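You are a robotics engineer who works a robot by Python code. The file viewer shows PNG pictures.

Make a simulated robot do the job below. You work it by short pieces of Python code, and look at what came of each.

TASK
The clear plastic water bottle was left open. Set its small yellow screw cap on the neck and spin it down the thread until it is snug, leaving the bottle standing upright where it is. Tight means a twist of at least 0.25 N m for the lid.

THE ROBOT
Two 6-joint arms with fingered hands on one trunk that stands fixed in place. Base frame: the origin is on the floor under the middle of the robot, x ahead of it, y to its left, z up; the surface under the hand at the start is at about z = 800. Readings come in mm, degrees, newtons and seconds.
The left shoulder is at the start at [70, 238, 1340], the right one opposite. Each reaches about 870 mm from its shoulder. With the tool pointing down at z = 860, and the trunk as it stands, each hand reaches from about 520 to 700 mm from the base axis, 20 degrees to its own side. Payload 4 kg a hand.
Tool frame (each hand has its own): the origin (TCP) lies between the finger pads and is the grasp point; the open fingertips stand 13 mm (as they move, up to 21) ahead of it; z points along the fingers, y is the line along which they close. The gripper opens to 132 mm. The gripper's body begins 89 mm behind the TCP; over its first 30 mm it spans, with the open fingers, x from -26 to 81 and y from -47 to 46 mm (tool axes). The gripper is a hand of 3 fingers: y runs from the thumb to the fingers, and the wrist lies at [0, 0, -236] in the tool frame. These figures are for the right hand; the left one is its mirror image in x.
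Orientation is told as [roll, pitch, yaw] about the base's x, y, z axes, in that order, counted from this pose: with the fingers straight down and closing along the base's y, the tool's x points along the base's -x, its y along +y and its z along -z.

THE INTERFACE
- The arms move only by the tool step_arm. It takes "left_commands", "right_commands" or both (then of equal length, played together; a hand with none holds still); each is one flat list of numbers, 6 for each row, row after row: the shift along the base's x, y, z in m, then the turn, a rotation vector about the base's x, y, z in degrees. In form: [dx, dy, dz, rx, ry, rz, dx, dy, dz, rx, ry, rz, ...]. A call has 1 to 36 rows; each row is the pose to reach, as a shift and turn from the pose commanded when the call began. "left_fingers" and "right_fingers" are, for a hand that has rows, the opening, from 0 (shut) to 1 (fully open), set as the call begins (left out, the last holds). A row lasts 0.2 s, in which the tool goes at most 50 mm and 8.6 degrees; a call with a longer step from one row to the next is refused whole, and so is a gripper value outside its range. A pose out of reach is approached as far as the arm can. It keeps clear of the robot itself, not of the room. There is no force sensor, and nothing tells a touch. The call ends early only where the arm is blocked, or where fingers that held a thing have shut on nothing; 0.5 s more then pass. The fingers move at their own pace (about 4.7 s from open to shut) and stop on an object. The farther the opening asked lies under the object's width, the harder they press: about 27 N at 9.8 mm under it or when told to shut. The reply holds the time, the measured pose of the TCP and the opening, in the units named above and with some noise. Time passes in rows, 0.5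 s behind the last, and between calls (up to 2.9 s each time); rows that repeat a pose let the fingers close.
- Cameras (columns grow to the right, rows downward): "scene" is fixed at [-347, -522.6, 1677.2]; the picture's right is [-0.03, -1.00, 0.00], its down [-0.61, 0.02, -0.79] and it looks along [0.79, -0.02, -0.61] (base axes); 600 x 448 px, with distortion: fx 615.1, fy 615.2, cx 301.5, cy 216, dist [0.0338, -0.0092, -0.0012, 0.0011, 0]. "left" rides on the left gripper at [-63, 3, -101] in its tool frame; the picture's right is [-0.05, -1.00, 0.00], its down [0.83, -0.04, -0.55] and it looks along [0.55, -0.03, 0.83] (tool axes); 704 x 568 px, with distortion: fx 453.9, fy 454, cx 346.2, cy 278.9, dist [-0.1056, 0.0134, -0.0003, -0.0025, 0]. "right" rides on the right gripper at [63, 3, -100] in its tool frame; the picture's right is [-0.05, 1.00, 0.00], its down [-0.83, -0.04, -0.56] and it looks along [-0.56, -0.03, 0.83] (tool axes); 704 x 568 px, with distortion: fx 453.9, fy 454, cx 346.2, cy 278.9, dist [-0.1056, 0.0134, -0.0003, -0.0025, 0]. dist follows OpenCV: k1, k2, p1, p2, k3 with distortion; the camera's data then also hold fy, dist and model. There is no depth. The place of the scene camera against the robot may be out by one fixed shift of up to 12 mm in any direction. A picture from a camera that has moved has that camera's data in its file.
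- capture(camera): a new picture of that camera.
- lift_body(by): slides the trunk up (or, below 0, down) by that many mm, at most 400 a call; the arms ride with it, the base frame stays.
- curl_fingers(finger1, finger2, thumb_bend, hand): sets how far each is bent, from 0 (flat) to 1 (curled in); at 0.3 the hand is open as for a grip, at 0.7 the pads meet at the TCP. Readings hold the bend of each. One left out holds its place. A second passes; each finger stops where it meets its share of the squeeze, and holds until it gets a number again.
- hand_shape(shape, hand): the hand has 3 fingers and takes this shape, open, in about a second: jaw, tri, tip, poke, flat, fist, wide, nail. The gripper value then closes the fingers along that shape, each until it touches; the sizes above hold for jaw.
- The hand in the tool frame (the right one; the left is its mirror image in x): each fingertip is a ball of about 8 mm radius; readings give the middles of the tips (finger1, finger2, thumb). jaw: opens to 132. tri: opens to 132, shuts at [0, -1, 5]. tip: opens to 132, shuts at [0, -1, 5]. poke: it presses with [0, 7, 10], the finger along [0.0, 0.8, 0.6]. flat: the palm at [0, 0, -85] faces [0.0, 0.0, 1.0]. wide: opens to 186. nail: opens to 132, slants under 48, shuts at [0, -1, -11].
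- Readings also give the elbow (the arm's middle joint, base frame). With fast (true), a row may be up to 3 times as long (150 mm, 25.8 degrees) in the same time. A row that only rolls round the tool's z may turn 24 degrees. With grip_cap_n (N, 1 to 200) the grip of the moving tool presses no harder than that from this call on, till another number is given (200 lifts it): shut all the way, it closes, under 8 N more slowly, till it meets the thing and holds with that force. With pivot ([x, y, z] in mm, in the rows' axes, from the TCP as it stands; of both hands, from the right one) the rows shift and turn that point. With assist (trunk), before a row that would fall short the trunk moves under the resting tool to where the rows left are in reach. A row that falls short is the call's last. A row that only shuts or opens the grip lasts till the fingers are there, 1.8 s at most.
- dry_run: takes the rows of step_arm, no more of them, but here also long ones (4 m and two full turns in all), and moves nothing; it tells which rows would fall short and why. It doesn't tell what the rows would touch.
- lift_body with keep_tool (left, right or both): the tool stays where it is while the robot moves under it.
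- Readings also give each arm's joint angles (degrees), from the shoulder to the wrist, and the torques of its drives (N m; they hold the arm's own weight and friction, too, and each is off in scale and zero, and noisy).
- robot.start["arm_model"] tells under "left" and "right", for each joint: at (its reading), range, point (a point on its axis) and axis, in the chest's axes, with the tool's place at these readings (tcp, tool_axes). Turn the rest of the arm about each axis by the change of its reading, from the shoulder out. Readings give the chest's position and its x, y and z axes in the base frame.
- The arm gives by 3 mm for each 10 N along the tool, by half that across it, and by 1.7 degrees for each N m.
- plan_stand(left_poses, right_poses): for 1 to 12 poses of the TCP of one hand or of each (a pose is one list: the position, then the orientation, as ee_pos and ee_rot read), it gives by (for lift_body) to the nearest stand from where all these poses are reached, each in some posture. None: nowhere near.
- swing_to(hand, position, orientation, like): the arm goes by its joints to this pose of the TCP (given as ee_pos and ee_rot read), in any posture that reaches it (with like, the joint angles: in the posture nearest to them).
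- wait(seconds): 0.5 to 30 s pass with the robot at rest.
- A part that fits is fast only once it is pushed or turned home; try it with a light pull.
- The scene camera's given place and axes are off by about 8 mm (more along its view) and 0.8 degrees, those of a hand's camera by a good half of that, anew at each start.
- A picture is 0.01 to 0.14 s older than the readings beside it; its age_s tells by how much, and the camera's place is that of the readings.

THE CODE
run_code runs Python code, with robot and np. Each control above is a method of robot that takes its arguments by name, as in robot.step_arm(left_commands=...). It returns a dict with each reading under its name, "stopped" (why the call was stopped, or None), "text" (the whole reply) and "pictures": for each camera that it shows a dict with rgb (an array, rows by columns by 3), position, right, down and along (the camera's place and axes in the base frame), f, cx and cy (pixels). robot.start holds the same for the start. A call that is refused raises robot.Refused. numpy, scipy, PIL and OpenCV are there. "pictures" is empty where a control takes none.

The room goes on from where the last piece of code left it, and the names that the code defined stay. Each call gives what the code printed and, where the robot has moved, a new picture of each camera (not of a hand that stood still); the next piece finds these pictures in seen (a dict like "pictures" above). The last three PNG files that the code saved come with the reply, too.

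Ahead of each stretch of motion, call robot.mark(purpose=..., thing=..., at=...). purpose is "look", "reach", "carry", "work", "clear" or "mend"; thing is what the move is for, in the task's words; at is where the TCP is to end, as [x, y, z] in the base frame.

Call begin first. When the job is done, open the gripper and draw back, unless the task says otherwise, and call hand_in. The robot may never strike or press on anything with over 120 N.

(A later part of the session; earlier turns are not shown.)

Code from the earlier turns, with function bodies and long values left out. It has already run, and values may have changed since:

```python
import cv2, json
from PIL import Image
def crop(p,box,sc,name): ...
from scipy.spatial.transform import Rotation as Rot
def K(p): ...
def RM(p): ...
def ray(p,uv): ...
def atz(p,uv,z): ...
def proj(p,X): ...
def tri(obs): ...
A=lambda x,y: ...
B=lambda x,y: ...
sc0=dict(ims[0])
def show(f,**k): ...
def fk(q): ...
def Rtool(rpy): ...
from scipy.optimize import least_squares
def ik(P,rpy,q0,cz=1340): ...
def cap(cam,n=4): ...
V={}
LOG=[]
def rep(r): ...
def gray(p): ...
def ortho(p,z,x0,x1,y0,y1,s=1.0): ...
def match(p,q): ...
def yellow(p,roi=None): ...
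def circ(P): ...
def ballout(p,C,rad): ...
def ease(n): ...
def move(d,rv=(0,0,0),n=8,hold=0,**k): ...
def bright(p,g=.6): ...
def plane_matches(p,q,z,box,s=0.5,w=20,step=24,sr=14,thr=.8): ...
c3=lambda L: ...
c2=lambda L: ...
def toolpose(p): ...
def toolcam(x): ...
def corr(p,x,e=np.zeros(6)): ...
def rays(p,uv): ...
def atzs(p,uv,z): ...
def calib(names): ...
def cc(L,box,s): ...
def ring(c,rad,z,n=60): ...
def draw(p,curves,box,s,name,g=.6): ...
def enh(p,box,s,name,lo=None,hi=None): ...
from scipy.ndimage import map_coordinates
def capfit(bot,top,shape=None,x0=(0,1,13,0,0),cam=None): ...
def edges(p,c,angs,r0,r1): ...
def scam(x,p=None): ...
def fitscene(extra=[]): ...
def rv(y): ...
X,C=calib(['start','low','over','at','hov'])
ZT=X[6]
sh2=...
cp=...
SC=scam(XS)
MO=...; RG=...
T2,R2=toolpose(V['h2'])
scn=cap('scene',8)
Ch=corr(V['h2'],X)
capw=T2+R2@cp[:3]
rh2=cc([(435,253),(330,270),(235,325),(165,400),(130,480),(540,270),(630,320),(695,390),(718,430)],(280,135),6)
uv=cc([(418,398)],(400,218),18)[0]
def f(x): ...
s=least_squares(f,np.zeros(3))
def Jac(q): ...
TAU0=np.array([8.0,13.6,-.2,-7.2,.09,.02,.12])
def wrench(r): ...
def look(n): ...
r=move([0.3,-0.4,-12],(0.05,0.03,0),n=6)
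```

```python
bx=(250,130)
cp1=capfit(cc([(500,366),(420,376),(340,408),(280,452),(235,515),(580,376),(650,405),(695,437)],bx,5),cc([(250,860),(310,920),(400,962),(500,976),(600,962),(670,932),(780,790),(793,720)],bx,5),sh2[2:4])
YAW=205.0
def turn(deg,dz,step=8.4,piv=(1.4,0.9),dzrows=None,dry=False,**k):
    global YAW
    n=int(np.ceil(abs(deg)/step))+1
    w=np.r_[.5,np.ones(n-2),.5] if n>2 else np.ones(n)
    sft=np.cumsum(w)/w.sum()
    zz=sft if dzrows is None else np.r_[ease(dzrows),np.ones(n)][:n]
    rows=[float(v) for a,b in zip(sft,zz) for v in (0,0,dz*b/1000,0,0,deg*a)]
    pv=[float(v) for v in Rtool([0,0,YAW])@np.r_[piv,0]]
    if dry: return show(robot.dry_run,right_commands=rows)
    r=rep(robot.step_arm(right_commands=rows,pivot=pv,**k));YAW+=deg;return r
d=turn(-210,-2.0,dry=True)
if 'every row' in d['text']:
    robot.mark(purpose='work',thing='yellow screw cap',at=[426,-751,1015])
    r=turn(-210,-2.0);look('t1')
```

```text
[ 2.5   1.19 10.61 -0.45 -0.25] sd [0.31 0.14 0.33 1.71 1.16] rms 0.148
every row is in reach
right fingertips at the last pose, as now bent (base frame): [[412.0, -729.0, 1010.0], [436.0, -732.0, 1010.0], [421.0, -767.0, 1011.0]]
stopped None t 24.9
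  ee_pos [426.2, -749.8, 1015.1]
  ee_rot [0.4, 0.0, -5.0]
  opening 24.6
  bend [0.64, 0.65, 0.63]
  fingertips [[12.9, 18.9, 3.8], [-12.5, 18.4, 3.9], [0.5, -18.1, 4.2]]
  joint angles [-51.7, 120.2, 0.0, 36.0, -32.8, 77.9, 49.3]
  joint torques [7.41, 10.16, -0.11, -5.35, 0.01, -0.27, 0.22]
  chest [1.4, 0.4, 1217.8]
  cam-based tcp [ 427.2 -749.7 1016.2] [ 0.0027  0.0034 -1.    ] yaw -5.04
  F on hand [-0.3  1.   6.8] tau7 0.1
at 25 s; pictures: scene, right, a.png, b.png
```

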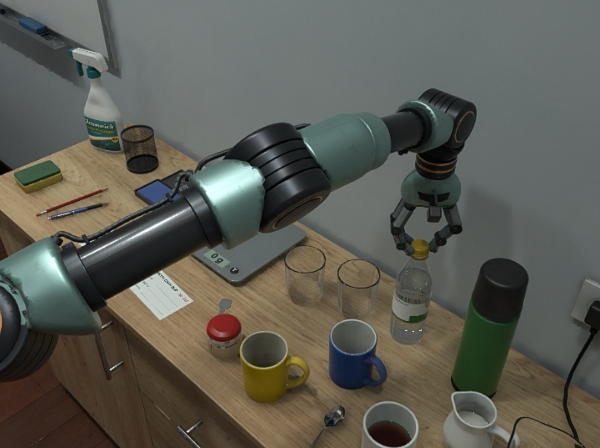

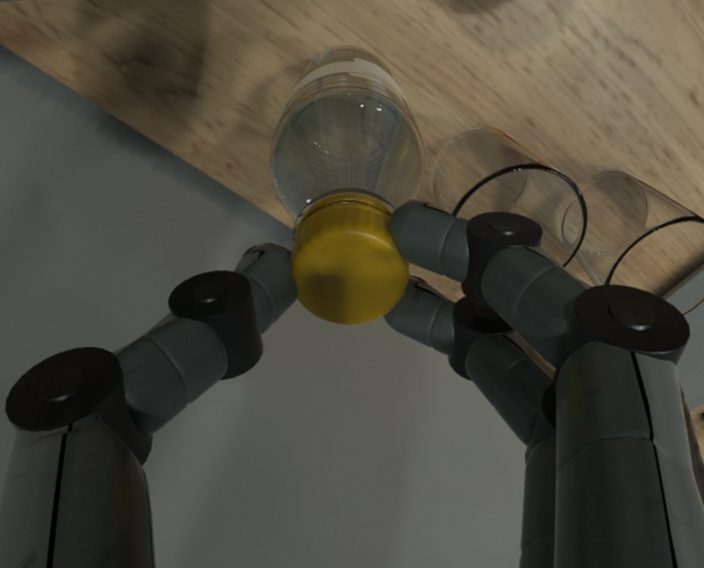

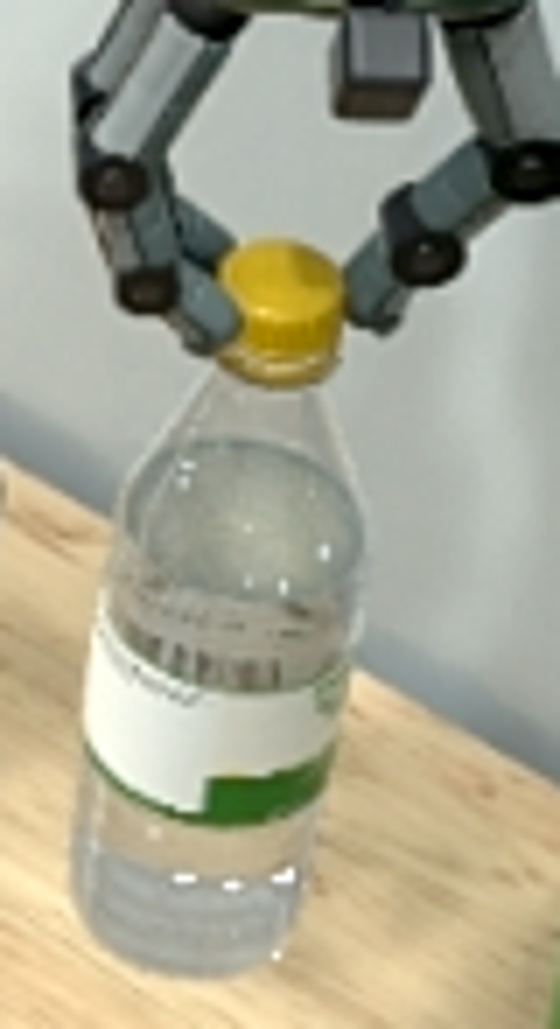

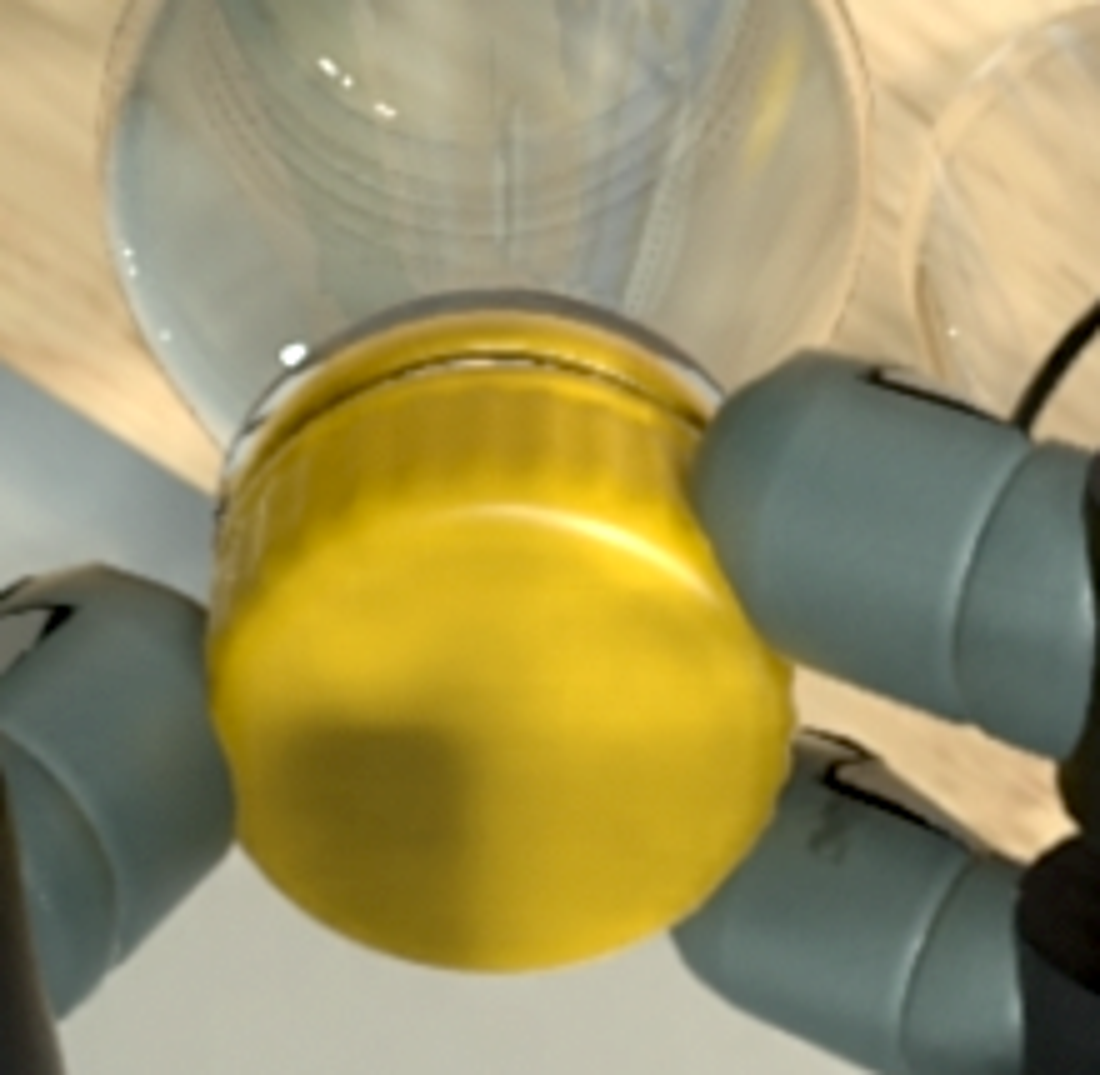

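```python
def locate(n):
    c=corr(V[n],X)
    for it in range(2):
        m=np.array(plane_matches(C['start'],c,ZT,(340,560,-860,-480),s=.6,w=16,step=10,sr=12,thr=.7));Pw=atzs(C['start'],m[:,0],ZT);uv=m[:,1]
        if n!='hov':
            m2=np.array(plane_matches(C['hov'],c,ZT,(250,560,-900,-480),s=.6,w=16,step=12,sr=12,thr=.75));Pw=np.r_[Pw,atzs(C['hov'],m2[:,0],ZT)];uv=np.r_[uv,m2[:,1]]
        def f(e): return np.r_[((atzs(corr(V[n],X,e),uv,ZT)-Pw)[:,:2]/.3).ravel(),e[:3]/3,e[3:]/.3]
        s=least_squares(f,np.zeros(6),loss='cauchy');c=corr(V[n],X,s.x)
    T,R=toolpose(V[n]);R=Rot.from_rotvec(np.radians(s.x[3:])).as_matrix()@R
    print(n,len(uv),s.x.round(2),'med',np.median(abs(s.fun)).round(2),'tcp',(T+s.x[:3]).round(1),'cap',(T+s.x[:3]+R@cp1[:3]).round(1),'z',R[:,2].round(4));return c
for n in('hov','h2','set','t1'): c_=locate(n)
def bott(c,top=None):
    top=c if top is None else top;c=np.array(c);top=np.array(top)
    return [proj(SC,ring(c+(top-c)*(z-801)/213,rr,z)) for rr,z in((30,803),(32.5,866.5),(32.5,910),(16.3,1000))]
B0=[425.3,-750.0]
ims=[]
for n,p in(('0',sc0),('set',V['s_set']),('t1',V['s_t1'])):
    draw(p,bott(B0),(385,230,445,352),8,'a.png');ims.append(np.array(Image.open('a.png')))
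Image.fromarray(np.hstack(ims)).save('a.png')
```

```text
hov 148 [ 0.04  0.08  0.22  0.02  0.11 -0.19] med 0.83 tcp [ 426.2 -749.6 1063.3] cap [ 428.9 -749.5 1052.6] z [-0.0062  0.0053 -1.    ]
h2 501 [ 0.67 -0.67  1.2  -0.    0.01  0.01] med 0.27 tcp [ 422.9 -749.5 1027.9] cap [ 425.7 -749.5 1017.3] z [ 0.0012 -0.0022 -1.    ]
set 449 [ 0.65 -1.42  0.6   0.08  0.09 -0.13] med 0.3 tcp [ 423.4 -749.9 1019.1] cap [ 426.2 -750.  1008.5] z [ 0.0042 -0.0051 -1.    ]
t1 394 [-2.56  1.64  0.49 -0.09 -0.22 -0.07] med 0.49 tcp [ 424.6 -748.  1016.7] cap [ 422.3 -746.6 1006.1] z [ 0.0066  0.0018 -1.    ]
at 25 s; pictures: a.png
```

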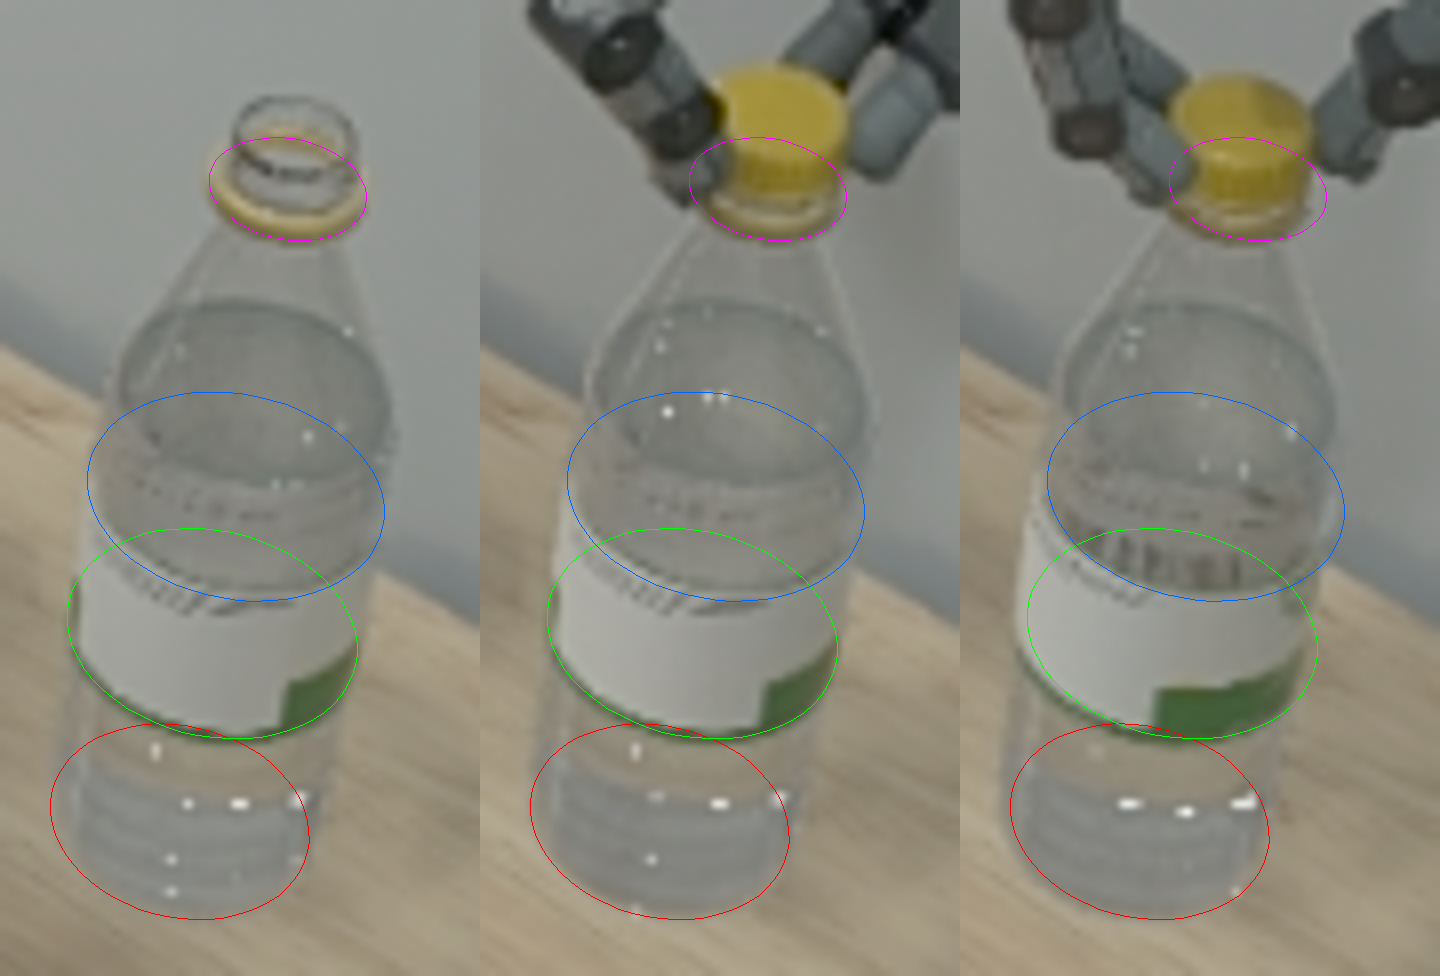

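```python
def label(p,x0=None):
    # bottle place and turn from the scene picture: unwrap the label band
    c=np.array(x0 if x0 is not None else BC)
    az=np.radians(np.arange(95,236,.5));zs=np.arange(915,860,-.5)
    Az,Z=np.meshgrid(az,zs);uv=proj(SC,np.c_[c[0]+32.5*np.cos(Az.ravel()),c[1]+32.5*np.sin(Az.ravel()),Z.ravel()]).reshape(Az.shape+(2,)).astype(np.float32)
    u=cv2.remap(p['rgb'],uv[...,0],uv[...,1],cv2.INTER_CUBIC)
    row=u[(zs<878)&(zs>871),:,0].astype(float).mean(0);g=row[:-8]-row[8:];return u,np.degrees(az[g.argmax()+4])
print(label(sc0,B0)[1],label(V['s_t1'],[423.5,-746.5])[1])
d=turn(-116,-5.0,dry=True,dzrows=5)
if 'every row' in d['text']:
    robot.mark(purpose='work',thing='yellow screw cap',at=[423,-750,1012])
    r=turn(-116,-5.0,piv=(2.5,2.3),dzrows=5);look('t2');c_=locate('t2')
```

```text
196.0 166.5
every row is in reach
right fingertips at the last pose, as now bent (base frame): [[448.0, -749.0, 1005.0], [434.0, -769.0, 1005.0], [409.0, -740.0, 1005.0]]
stopped None t 28.3
  ee_pos [419.2, -746.9, 1014.7]
  ee_rot [0.3, 0.0, -120.9]
  opening 24.9
  bend [0.64, 0.65, 0.63]
  fingertips [[12.9, 18.9, 3.8], [-12.5, 18.4, 3.9], [0.5, -18.1, 4.2]]
  joint angles [-47.1, 118.5, 0.0, 40.5, -37.8, 76.4, 167.4]
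  joint torques [5.51, 8.83, -0.28, -2.88, 0.14, -0.05, 0.28]
  chest [1.0, 0.5, 1218.4]
  cam-based tcp [ 420.5 -747.3 1014.4] [ 0.004  -0.0014 -1.    ] yaw -120.94
  F on hand [-0.8 -0.9 13. ] tau7 0.16
t2 178 [-0.22 -1.11  1.07  0.2  -0.08 -0.11] med 0.5 tcp [ 420.3 -748.5 1015.5] cap [ 422.7 -746.9 1004.9] z [ 0.0055  0.0021 -1.    ]
at 28 s; pictures: scene, right, a.png, b.png
```

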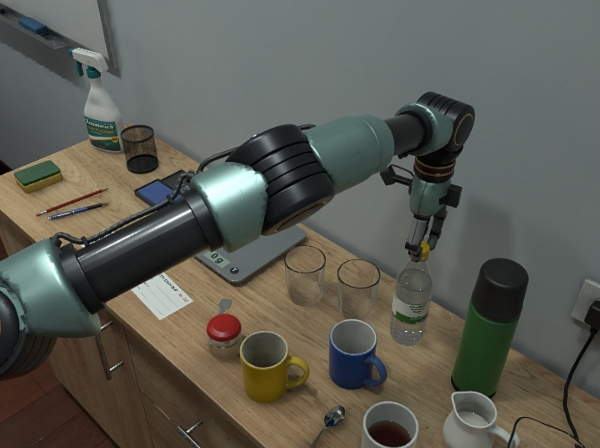

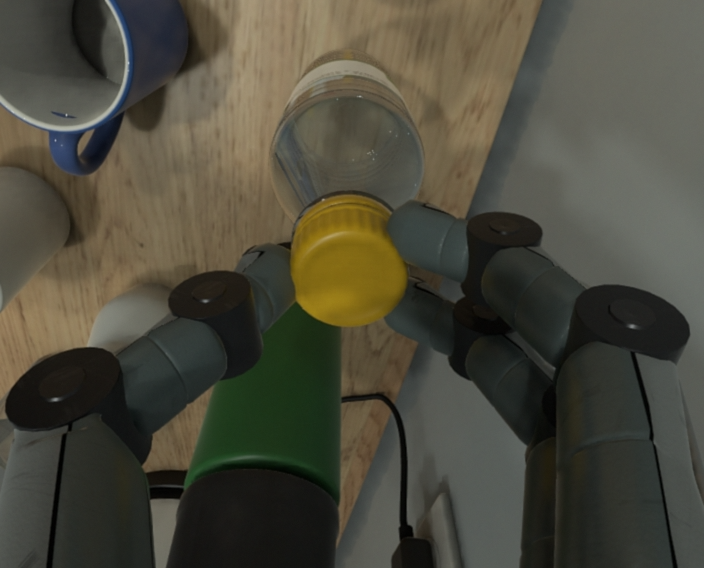

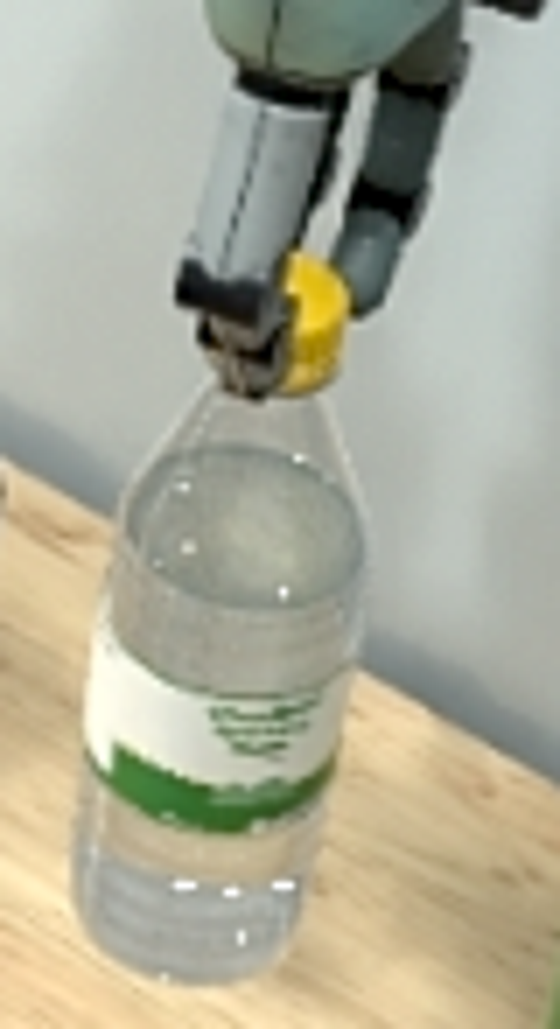

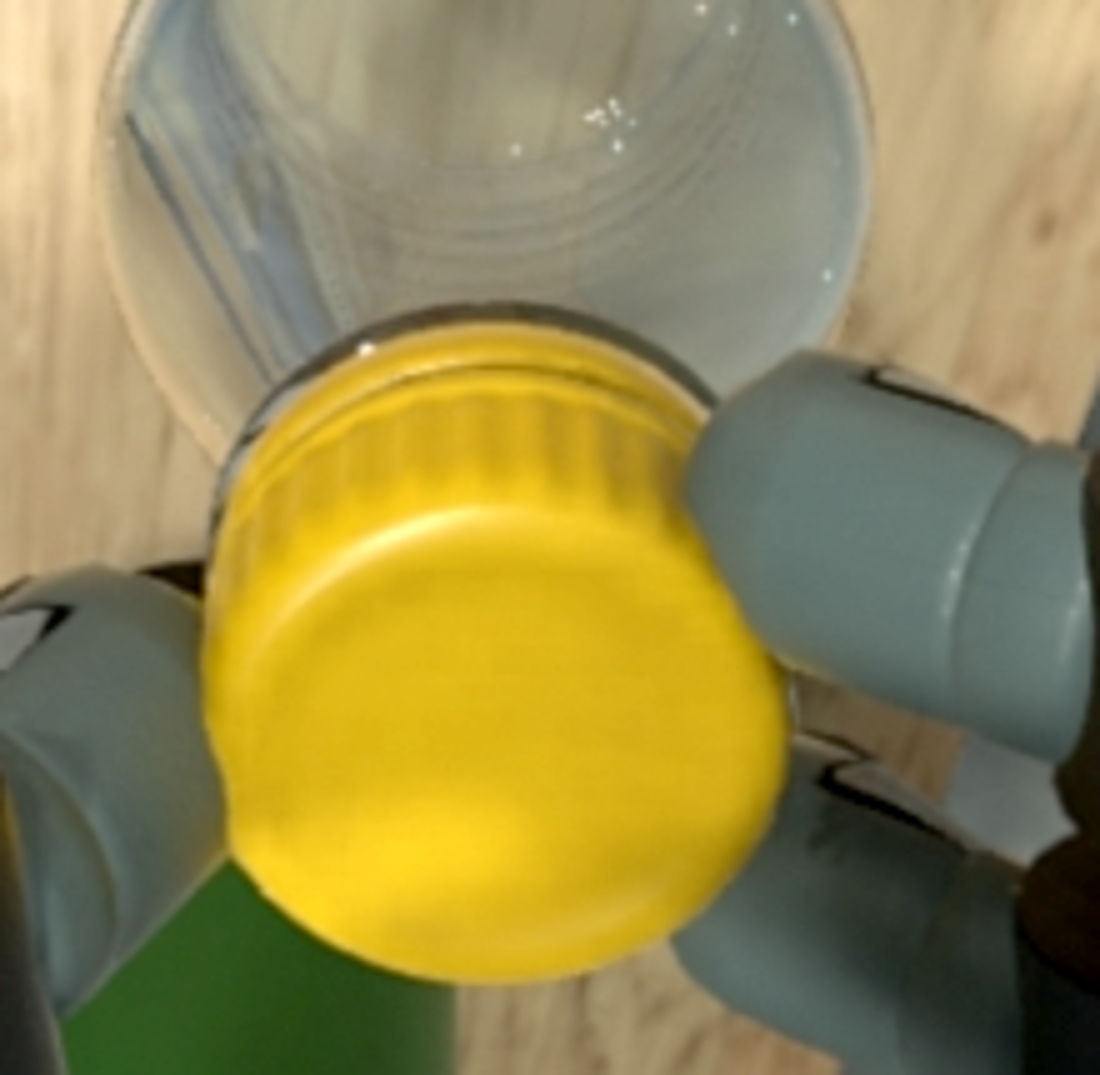

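```python
print({k:v for k,v in d.items() if k!='pictures'})
for l in LOG: print(l['t'],l['right_joint torques'],l['left_joint torques'] if 'left_joint torques' in l else '')
bx=(250,130)
cp2=capfit(cc([(500,371),(420,381),(340,413),(280,457),(235,515),(580,382),(650,412),(690,441)],bx,5),cc([(235,862),(305,928),(400,972),(500,986),(600,970),(668,941),(775,810),(792,720)],bx,5),sh2[2:4])
ims=[]
for n,p,b in(('0',sc0,B0),('t1',V['s_t1'],[423.5,-746.7]),('t2',V['s_t2'],[421,-746.2])):
    draw(p,bott(b),(385,230,445,352),8,'a.png');ims.append(np.array(Image.open('a.png')));print(label(p,b)[1])
Image.fromarray(np.hstack(ims)).save('a.png')
```

```text
{'stopped': None, 'text': 'every row is in reach\nright fingertips at the last pose, as now bent (base frame): [[448.0, -749.0, 1005.0], [434.0, -769.0, 1005.0], [409.0, -740.0, 1005.0]]', 'every row is in reach': '', 'right fingertips at the last pose, as now bent (base frame)': [[448.0, -749.0, 1005.0], [434.0, -769.0, 1005.0], [409.0, -740.0, 1005.0]]}
2.0 [6.2, 12.8, -0.16, -3.68, -0.05, -0.06, 0.19] [7.81, 6.58, -0.17, -2.73, -0.14, -0.05, 0.05]
5.8 [4.62, 17.12, -0.31, -0.81, 0.34, -0.35, 0.14] [7.71, 6.48, -0.15, -2.95, -0.1, 0.04, 0.02]
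7.6 [7.48, 10.59, -0.24, -2.2, 0.0, 0.02, 0.19] [8.05, 6.52, -0.37, -2.76, 0.04, 0.05, -0.1]
9.3 [7.28, 9.48, 0.01, -3.12, 0.09, 0.18, 0.09] [8.85, 6.62, -0.09, -2.84, -0.09, 0.1, 0.02]
16.0 [8.26, 13.43, -0.01, -7.17, 0.1, 0.07, 0.08] [8.03, 6.94, -0.31, -3.27, -0.01, 0.09, 0.02]
17.7 [7.81, 13.81, -0.43, -7.22, 0.08, -0.03, 0.14] [7.89, 7.18, -0.52, -2.97, 0.02, -0.02, -0.09]
19.3 [6.37, 10.64, -0.12, -5.41, 0.26, 0.17, 0.04] [7.95, 7.16, -0.26, -3.32, 0.02, 0.02, 0.01]
24.9 [7.41, 10.16, -0.11, -5.35, 0.01, -0.27, 0.22] [7.9, 6.44, -0.43, -3.15, -0.06, 0.03, -0.03]
28.3 [5.51, 8.83, -0.28, -2.88, 0.14, -0.05, 0.28] [8.5, 7.07, -0.12, -3.2, -0.02, 0.05, -0.01]
[ 2.59  1.06  9.71 -0.55 -0.44] sd [0.23 0.1  0.25 1.23 0.84] rms 0.112
196.0
166.0
119.0
at 28 s; pictures: a.png
```

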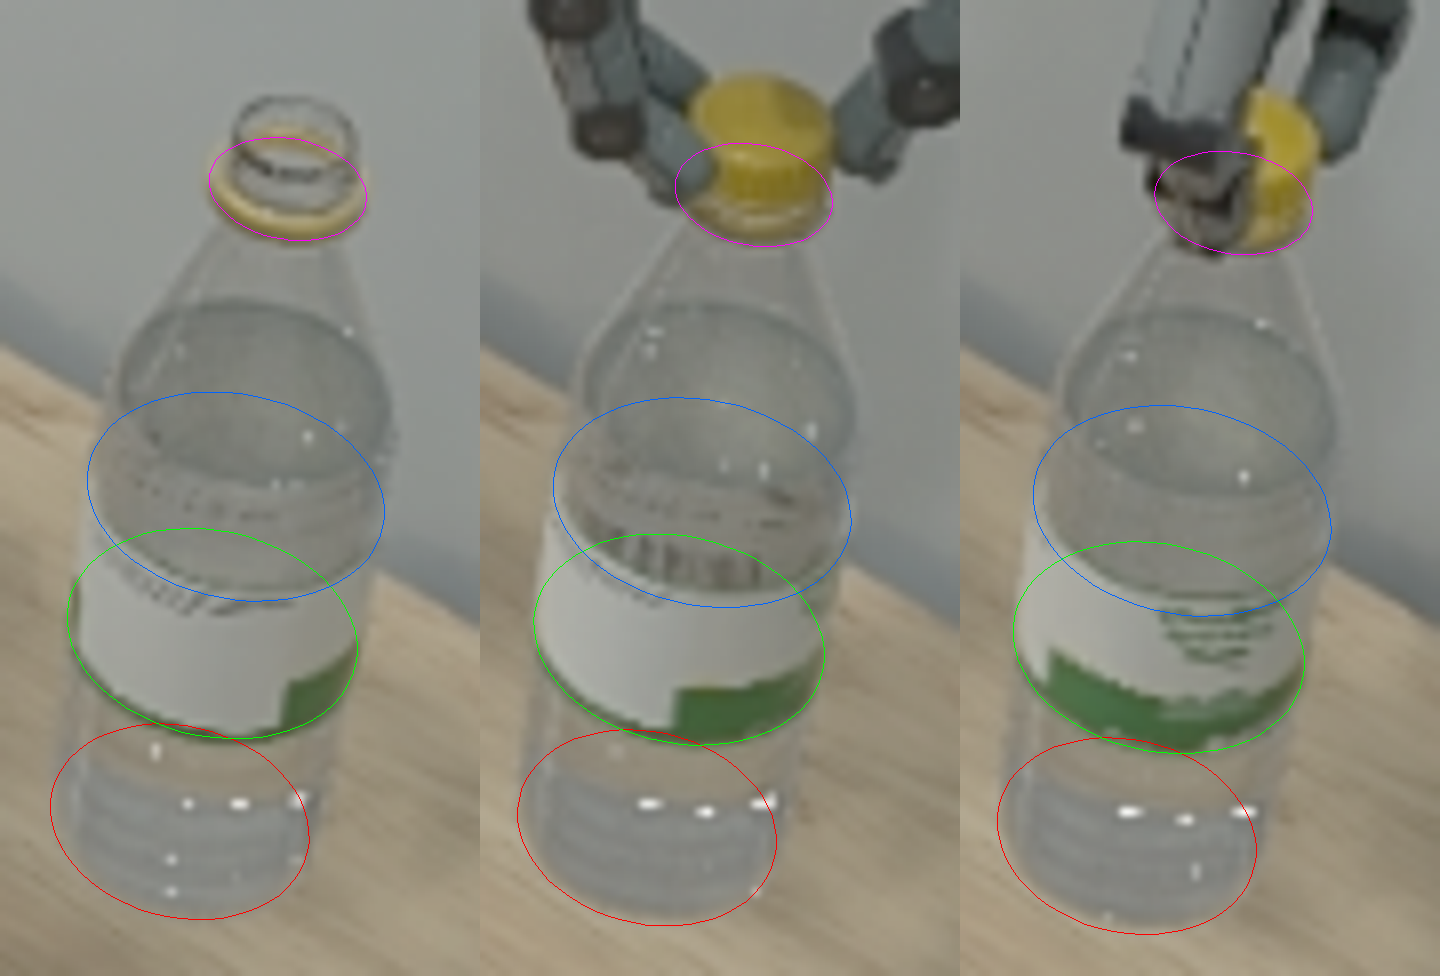

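```python
robot.mark(purpose='work',thing='yellow screw cap',at=[425,-748,1017])
ang=np.r_[0,0,0,np.cumsum(np.r_[3,np.full(13,8.3),4.1])];zz=np.r_[2,5.5,7.5,np.full(len(ang)-3,7.5)]
rows=[float(v) for a,b in zip(ang,zz) for v in (0,0,b/1000,0,0,a)]
r=rep(robot.step_arm(right_commands=rows,pivot=[float(v) for v in Rtool([0,0,YAW])@[2.3,1.8,0]]));YAW+=ang[-1]
look('b1');c_=locate('b1');print(YAW,label(V['s_b1'],[422,-746.5])[1])
```

```text
stopped None t 32.9
  ee_pos [424.4, -749.0, 1016.0]
  ee_rot [0.4, 0.2, -6.1]
  opening 24.5
  bend [0.64, 0.65, 0.63]
  fingertips [[12.9, 18.9, 3.8], [-12.5, 18.4, 3.9], [-0.1, -20.1, 4.0]]
  joint angles [-51.3, 120.1, 0.0, 36.3, -33.4, 78.3, 50.6]
  joint torques [9.85, 13.68, -0.19, -7.65, -0.03, 0.12, 0.19]
  chest [3.4, -0.6, 1218.9]
  cam-based tcp [ 423.5 -749.  1015.3] [-0.0053  0.008  -1.    ] yaw -6.21
  F on hand [ 0.7 -0.1 -2.9] tau7 0.07
b1 395 [ 0.17  0.58  0.9  -0.11 -0.12 -0.07] med 0.49 tcp [ 423.7 -748.4 1016.2] cap [ 421.3 -746.9 1005.6] z [-0.0032  0.006  -1.    ]
-6.000000000000028 110.5
at 33 s; pictures: scene, right, a.png, b.png
```

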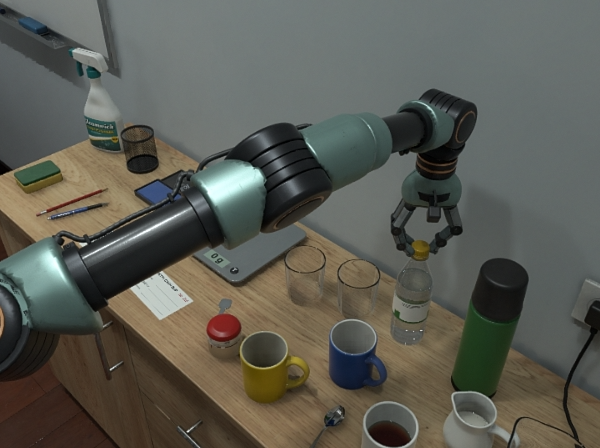

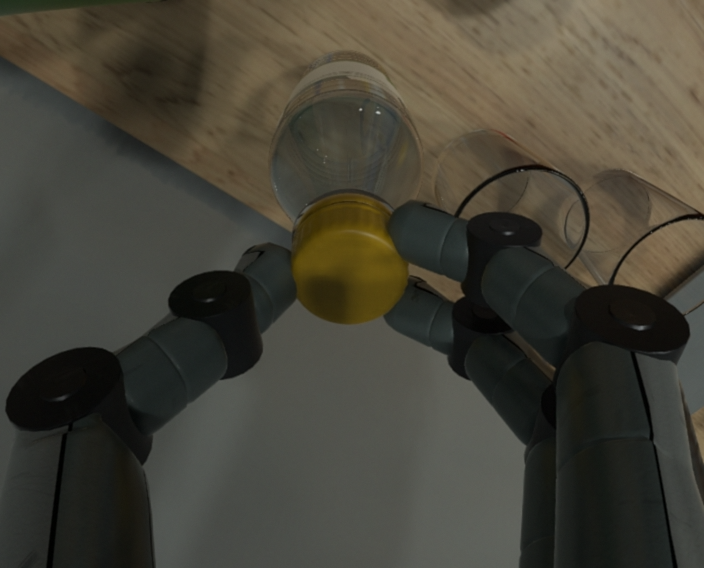

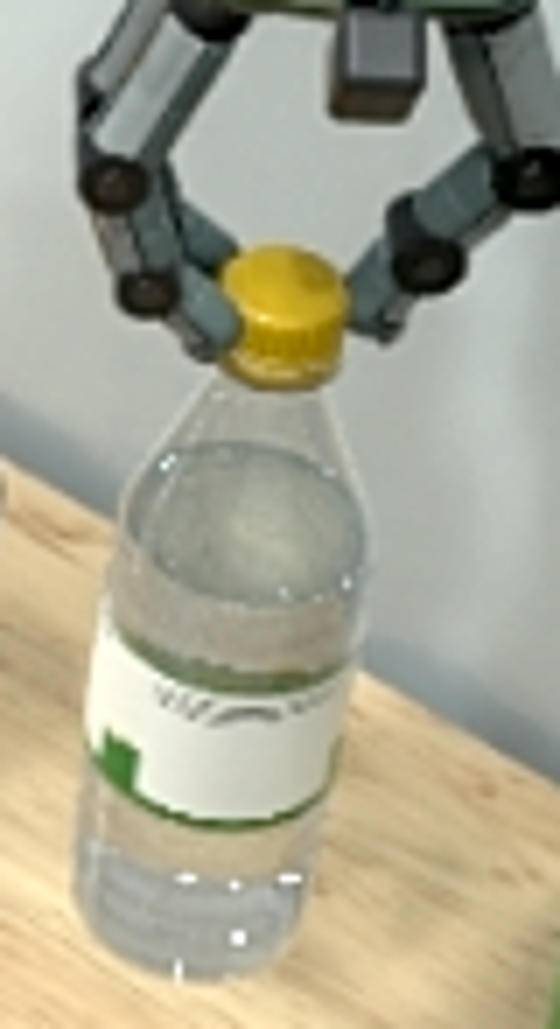

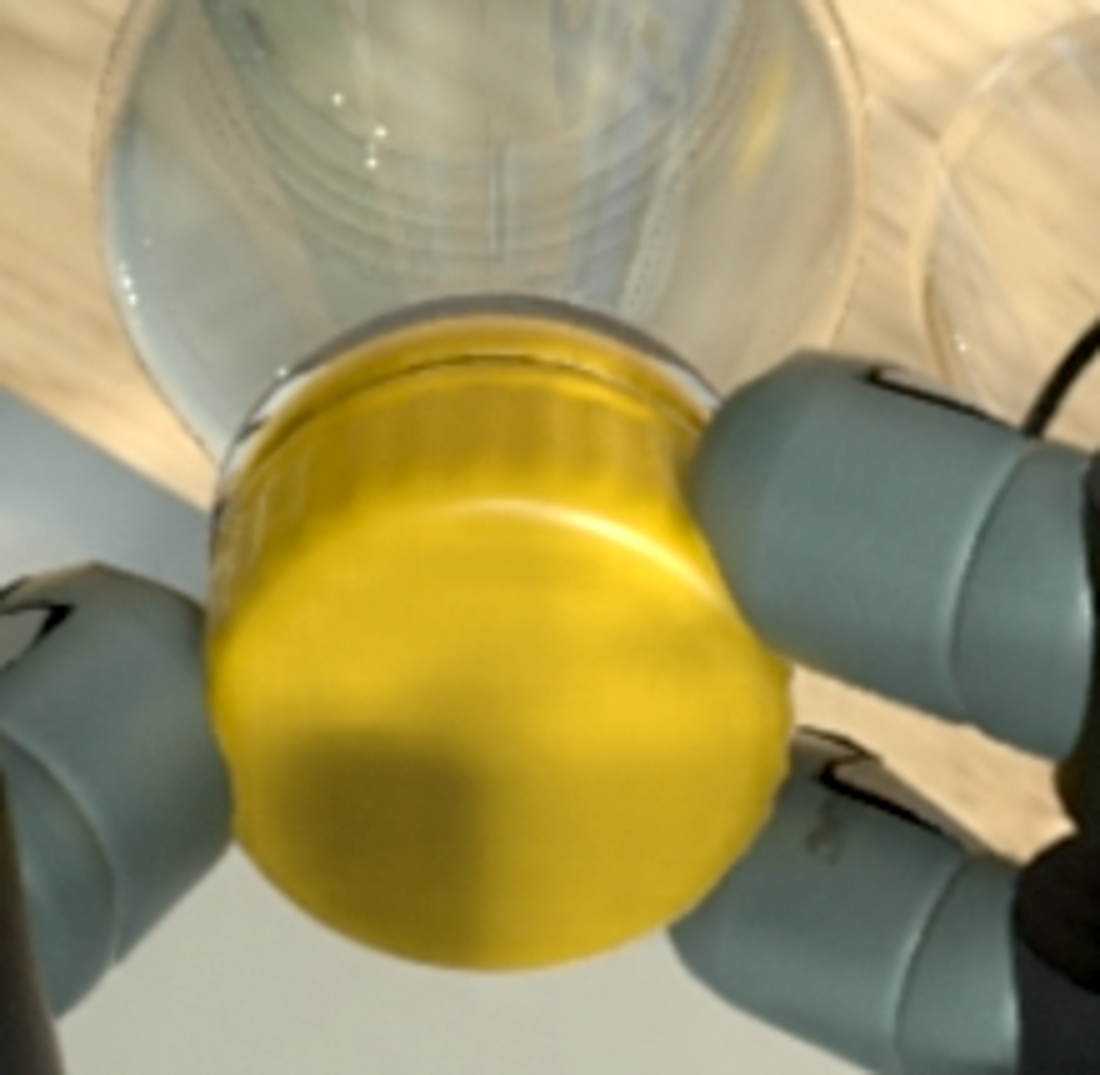

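```python
robot.mark(purpose='work',thing='yellow screw cap',at=[424,-749,1013])
zz=np.r_[ease(6),np.ones(5)];ang=np.r_[np.zeros(6),-3,-9,-16,-22,-25]
rows=[]
for a,b in zip(ang,zz):
    rvv=(Rot.from_rotvec(np.radians([.2*b,.35*b,0]))*Rot.from_rotvec(np.radians([0,0,a]))).as_rotvec(degrees=True)
    rows+=[0,0,float(-.017*b)]+[float(v) for v in rvv]
r=rep(robot.step_arm(right_commands=rows,pivot=[float(v) for v in Rtool([0,0,YAW])@[2.3,1.8,0]]));YAW+=ang[-1]
look('p1');c_=locate('p1');print(YAW)
def unwrap(L):
    Image.fromarray(cv2.resize(np.vstack([bright({'rgb':label(p,b)[0]},.7)['rgb'] for p,b in L]),None,fx=3,fy=2,interpolation=cv2.INTER_CUBIC)).save('c.png')
unwrap([(sc0,B0),(V['s_b1'],[422,-747]),(V['s_p1'],[422,-747])])
```

```text
stopped None t 35.6
  ee_pos [424.8, -746.7, 1012.5]
  ee_rot [0.3, -0.3, -30.7]
  opening 26.3
  bend [0.63, 0.64, 0.63]
  fingertips [[12.8, 20.3, 3.5], [-12.5, 18.4, 3.9], [0.0, -18.6, 2.7]]
  joint angles [-52.7, 120.2, 0.0, 36.0, -32.1, 77.1, 74.9]
  joint torques [0.98, 3.51, 0.0, -0.33, -0.34, -0.19, 0.29]
  chest [0.2, 3.2, 1218.6]
  cam-based tcp [ 425.2 -746.7 1012.8] [ 0.0066  0.0031 -1.    ] yaw -30.83
  F on hand [ 0.9  1.6 25.6] tau7 0.17
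p1 111 [ 0.51  1.14  0.26 -0.2   0.13  0.03] med 0.47 tcp [ 425.7 -745.5 1013.1] cap [ 424.2 -743.2 1002.5] z [ 0.0043 -0.0004 -1.    ]
-31.00000000000003
at 36 s; pictures: scene, right, left, a.png, b.png, c.png
```

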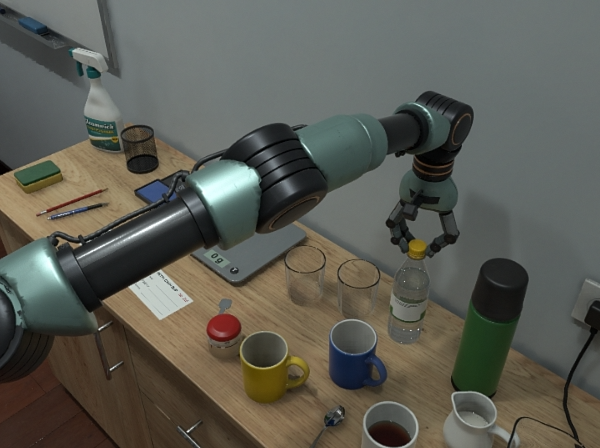

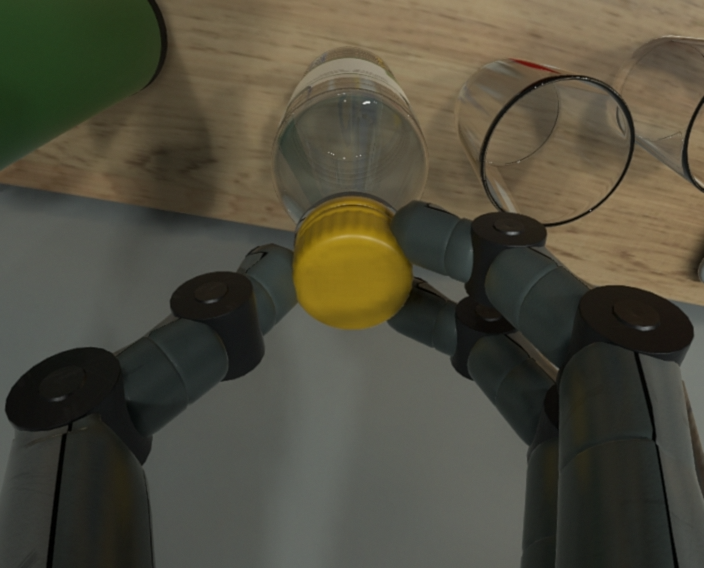

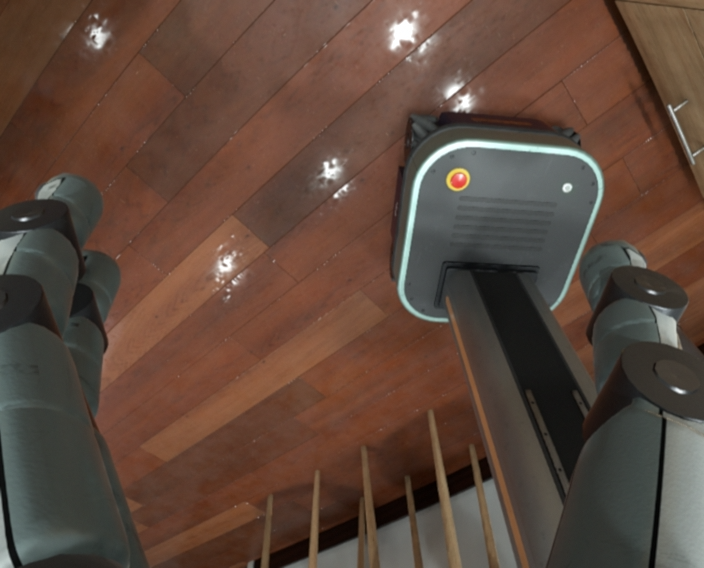

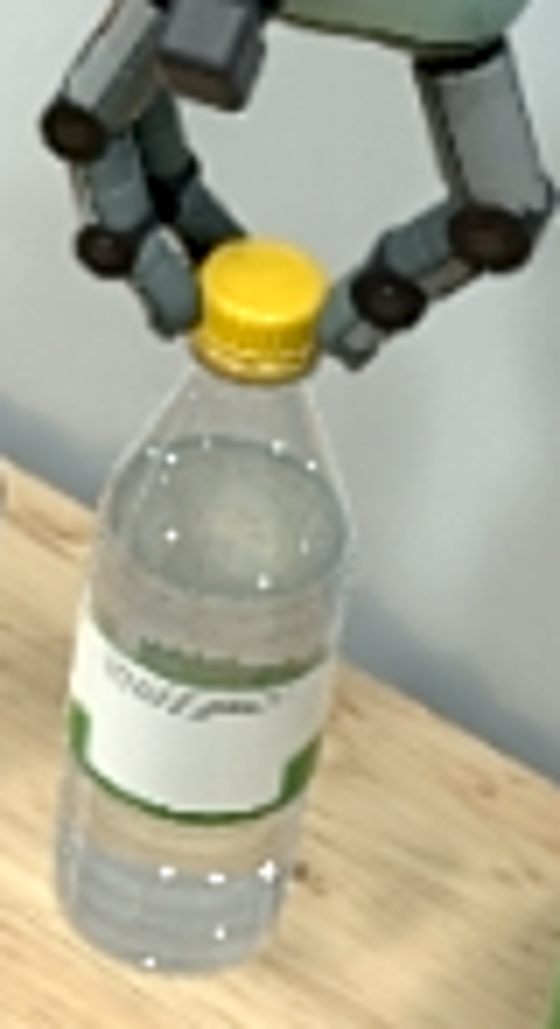

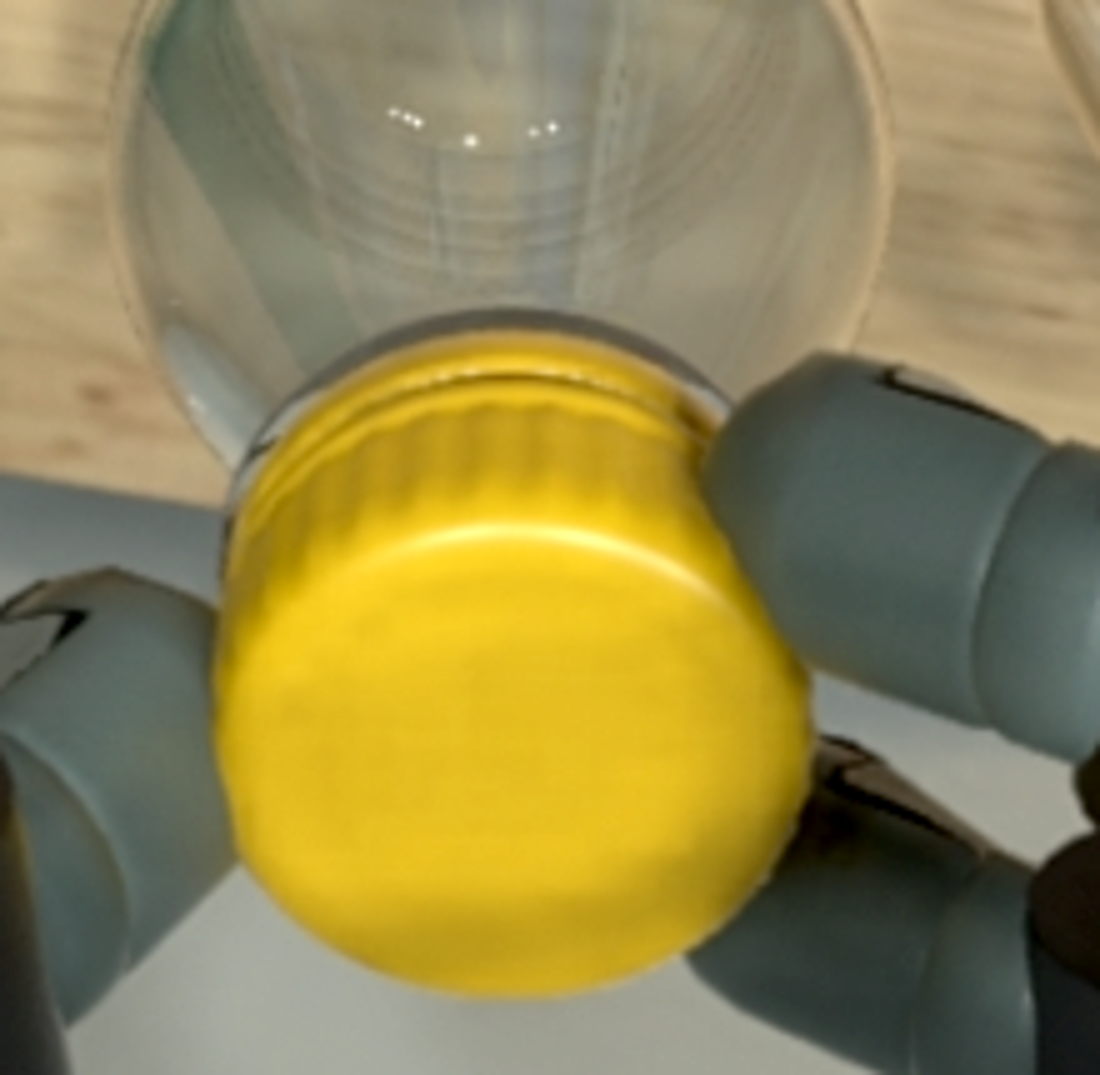

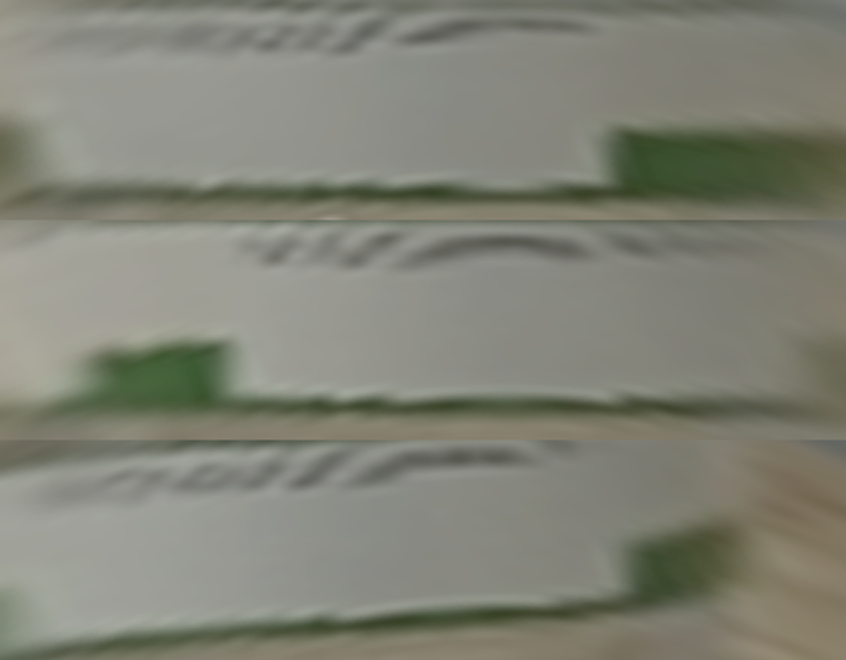

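```python
def samp(p,P,ch=None):
    uv=proj(SC,P.reshape(-1,3));g=p['rgb'].astype(float);g=g[...,0] if ch is None else g@np.array(ch)
    return map_coordinates(g,[uv[:,1],uv[:,0]],order=3).reshape(P.shape[:-1])
from scipy.optimize import minimize
def bfit(p,c0):
    az=np.radians(np.arange(100,232,2.))
    def circ3(c,rr,z): return np.c_[c[0]+rr*np.cos(az),c[1]+rr*np.sin(az),np.full(len(az),z)]
    def f(c): return np.mean(samp(p,circ3(c,32.5,866.5))-samp(p,circ3(c,32.5,862.5)))
    best=min(((f((x,y)),x,y) for x in np.arange(c0[0]-5,c0[0]+5.1,1) for y in np.arange(c0[1]-5,c0[1]+5.1,1.25)))
    s=minimize(f,best[1:],method='Nelder-Mead',options=dict(initial_simplex=np.array(best[1:])+np.array([[0,0],[.5,0],[0,.5]]),xatol=.03,fatol=.01));c=s.x
    u,_=label(p,c);zs=np.arange(915,860,-.5);a=np.arange(95,236,.5)
    row=u[(zs<878)&(zs>871),:,0].astype(float).mean(0);g=row[:-8]-row[8:]
    print('label centre',c.round(1),'edge on',a[g.argmax()+4],round(g.max()),'edge off',a[g.argmin()+4],round(g.min()));return c
BP={}
for n,p,b in(('0',sc0,B0),('t1',V['s_t1'],[423.5,-746.7]),('t2',V['s_t2'],[421,-746.2]),('b1',V['s_b1'],[422,-747]),('p1',V['s_p1'],[425,-743])):
    print(n,end=' ');BP[n]=bfit(p,b)
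ims=[]
for n,p in(('0',sc0),('b1',V['s_b1']),('p1',V['s_p1'])):
    draw(p,bott(BP[n]),(385,230,445,352),8,'a.png');ims.append(np.array(Image.open('a.png')))
Image.fromarray(np.hstack(ims)).save('a.png')
enh(V['s_p1'],(395,228,440,268),22,'b.png')
cp3=capfit(cc([(515,380),(430,390),(350,422),(290,465),(245,525),(595,391),(665,421),(705,450)],bx,5),cc([(243,865),(315,938),(410,984),(515,999),(615,982),(688,952),(795,830),(812,720)],bx,5),sh2[2:4])
print(LOG[-1]['chest axes'],LOG[-2]['chest axes'])
```

```text
0 label centre [ 425.1 -749.9] edge on 196.0 56 edge off 102.0 -24
t1 label centre [ 424.7 -746.5] edge on 167.0 59 edge off 232.5 -6
t2 label centre [ 423.9 -745.2] edge on 123.5 55 edge off 99.5 -10
b1 label centre [ 423.4 -747.7] edge on 108.0 44 edge off 132.0 -59
p1 label centre [ 425.7 -742.8] edge on 211.5 39 edge off 113.0 -39
[ 2.78  1.71  8.4  -1.35  0.94] sd [0.22 0.1  0.24 1.13 0.85] rms 0.117
[[1.0, 0.0003, -0.0001], [-0.0003, 1.0, -0.003], [0.0001, 0.003, 1.0]] [[1.0, 0.0, -0.0024], [0.0, 1.0, 0.0012], [0.0024, -0.0012, 1.0]]
at 36 s; pictures: a.png, b.png
```

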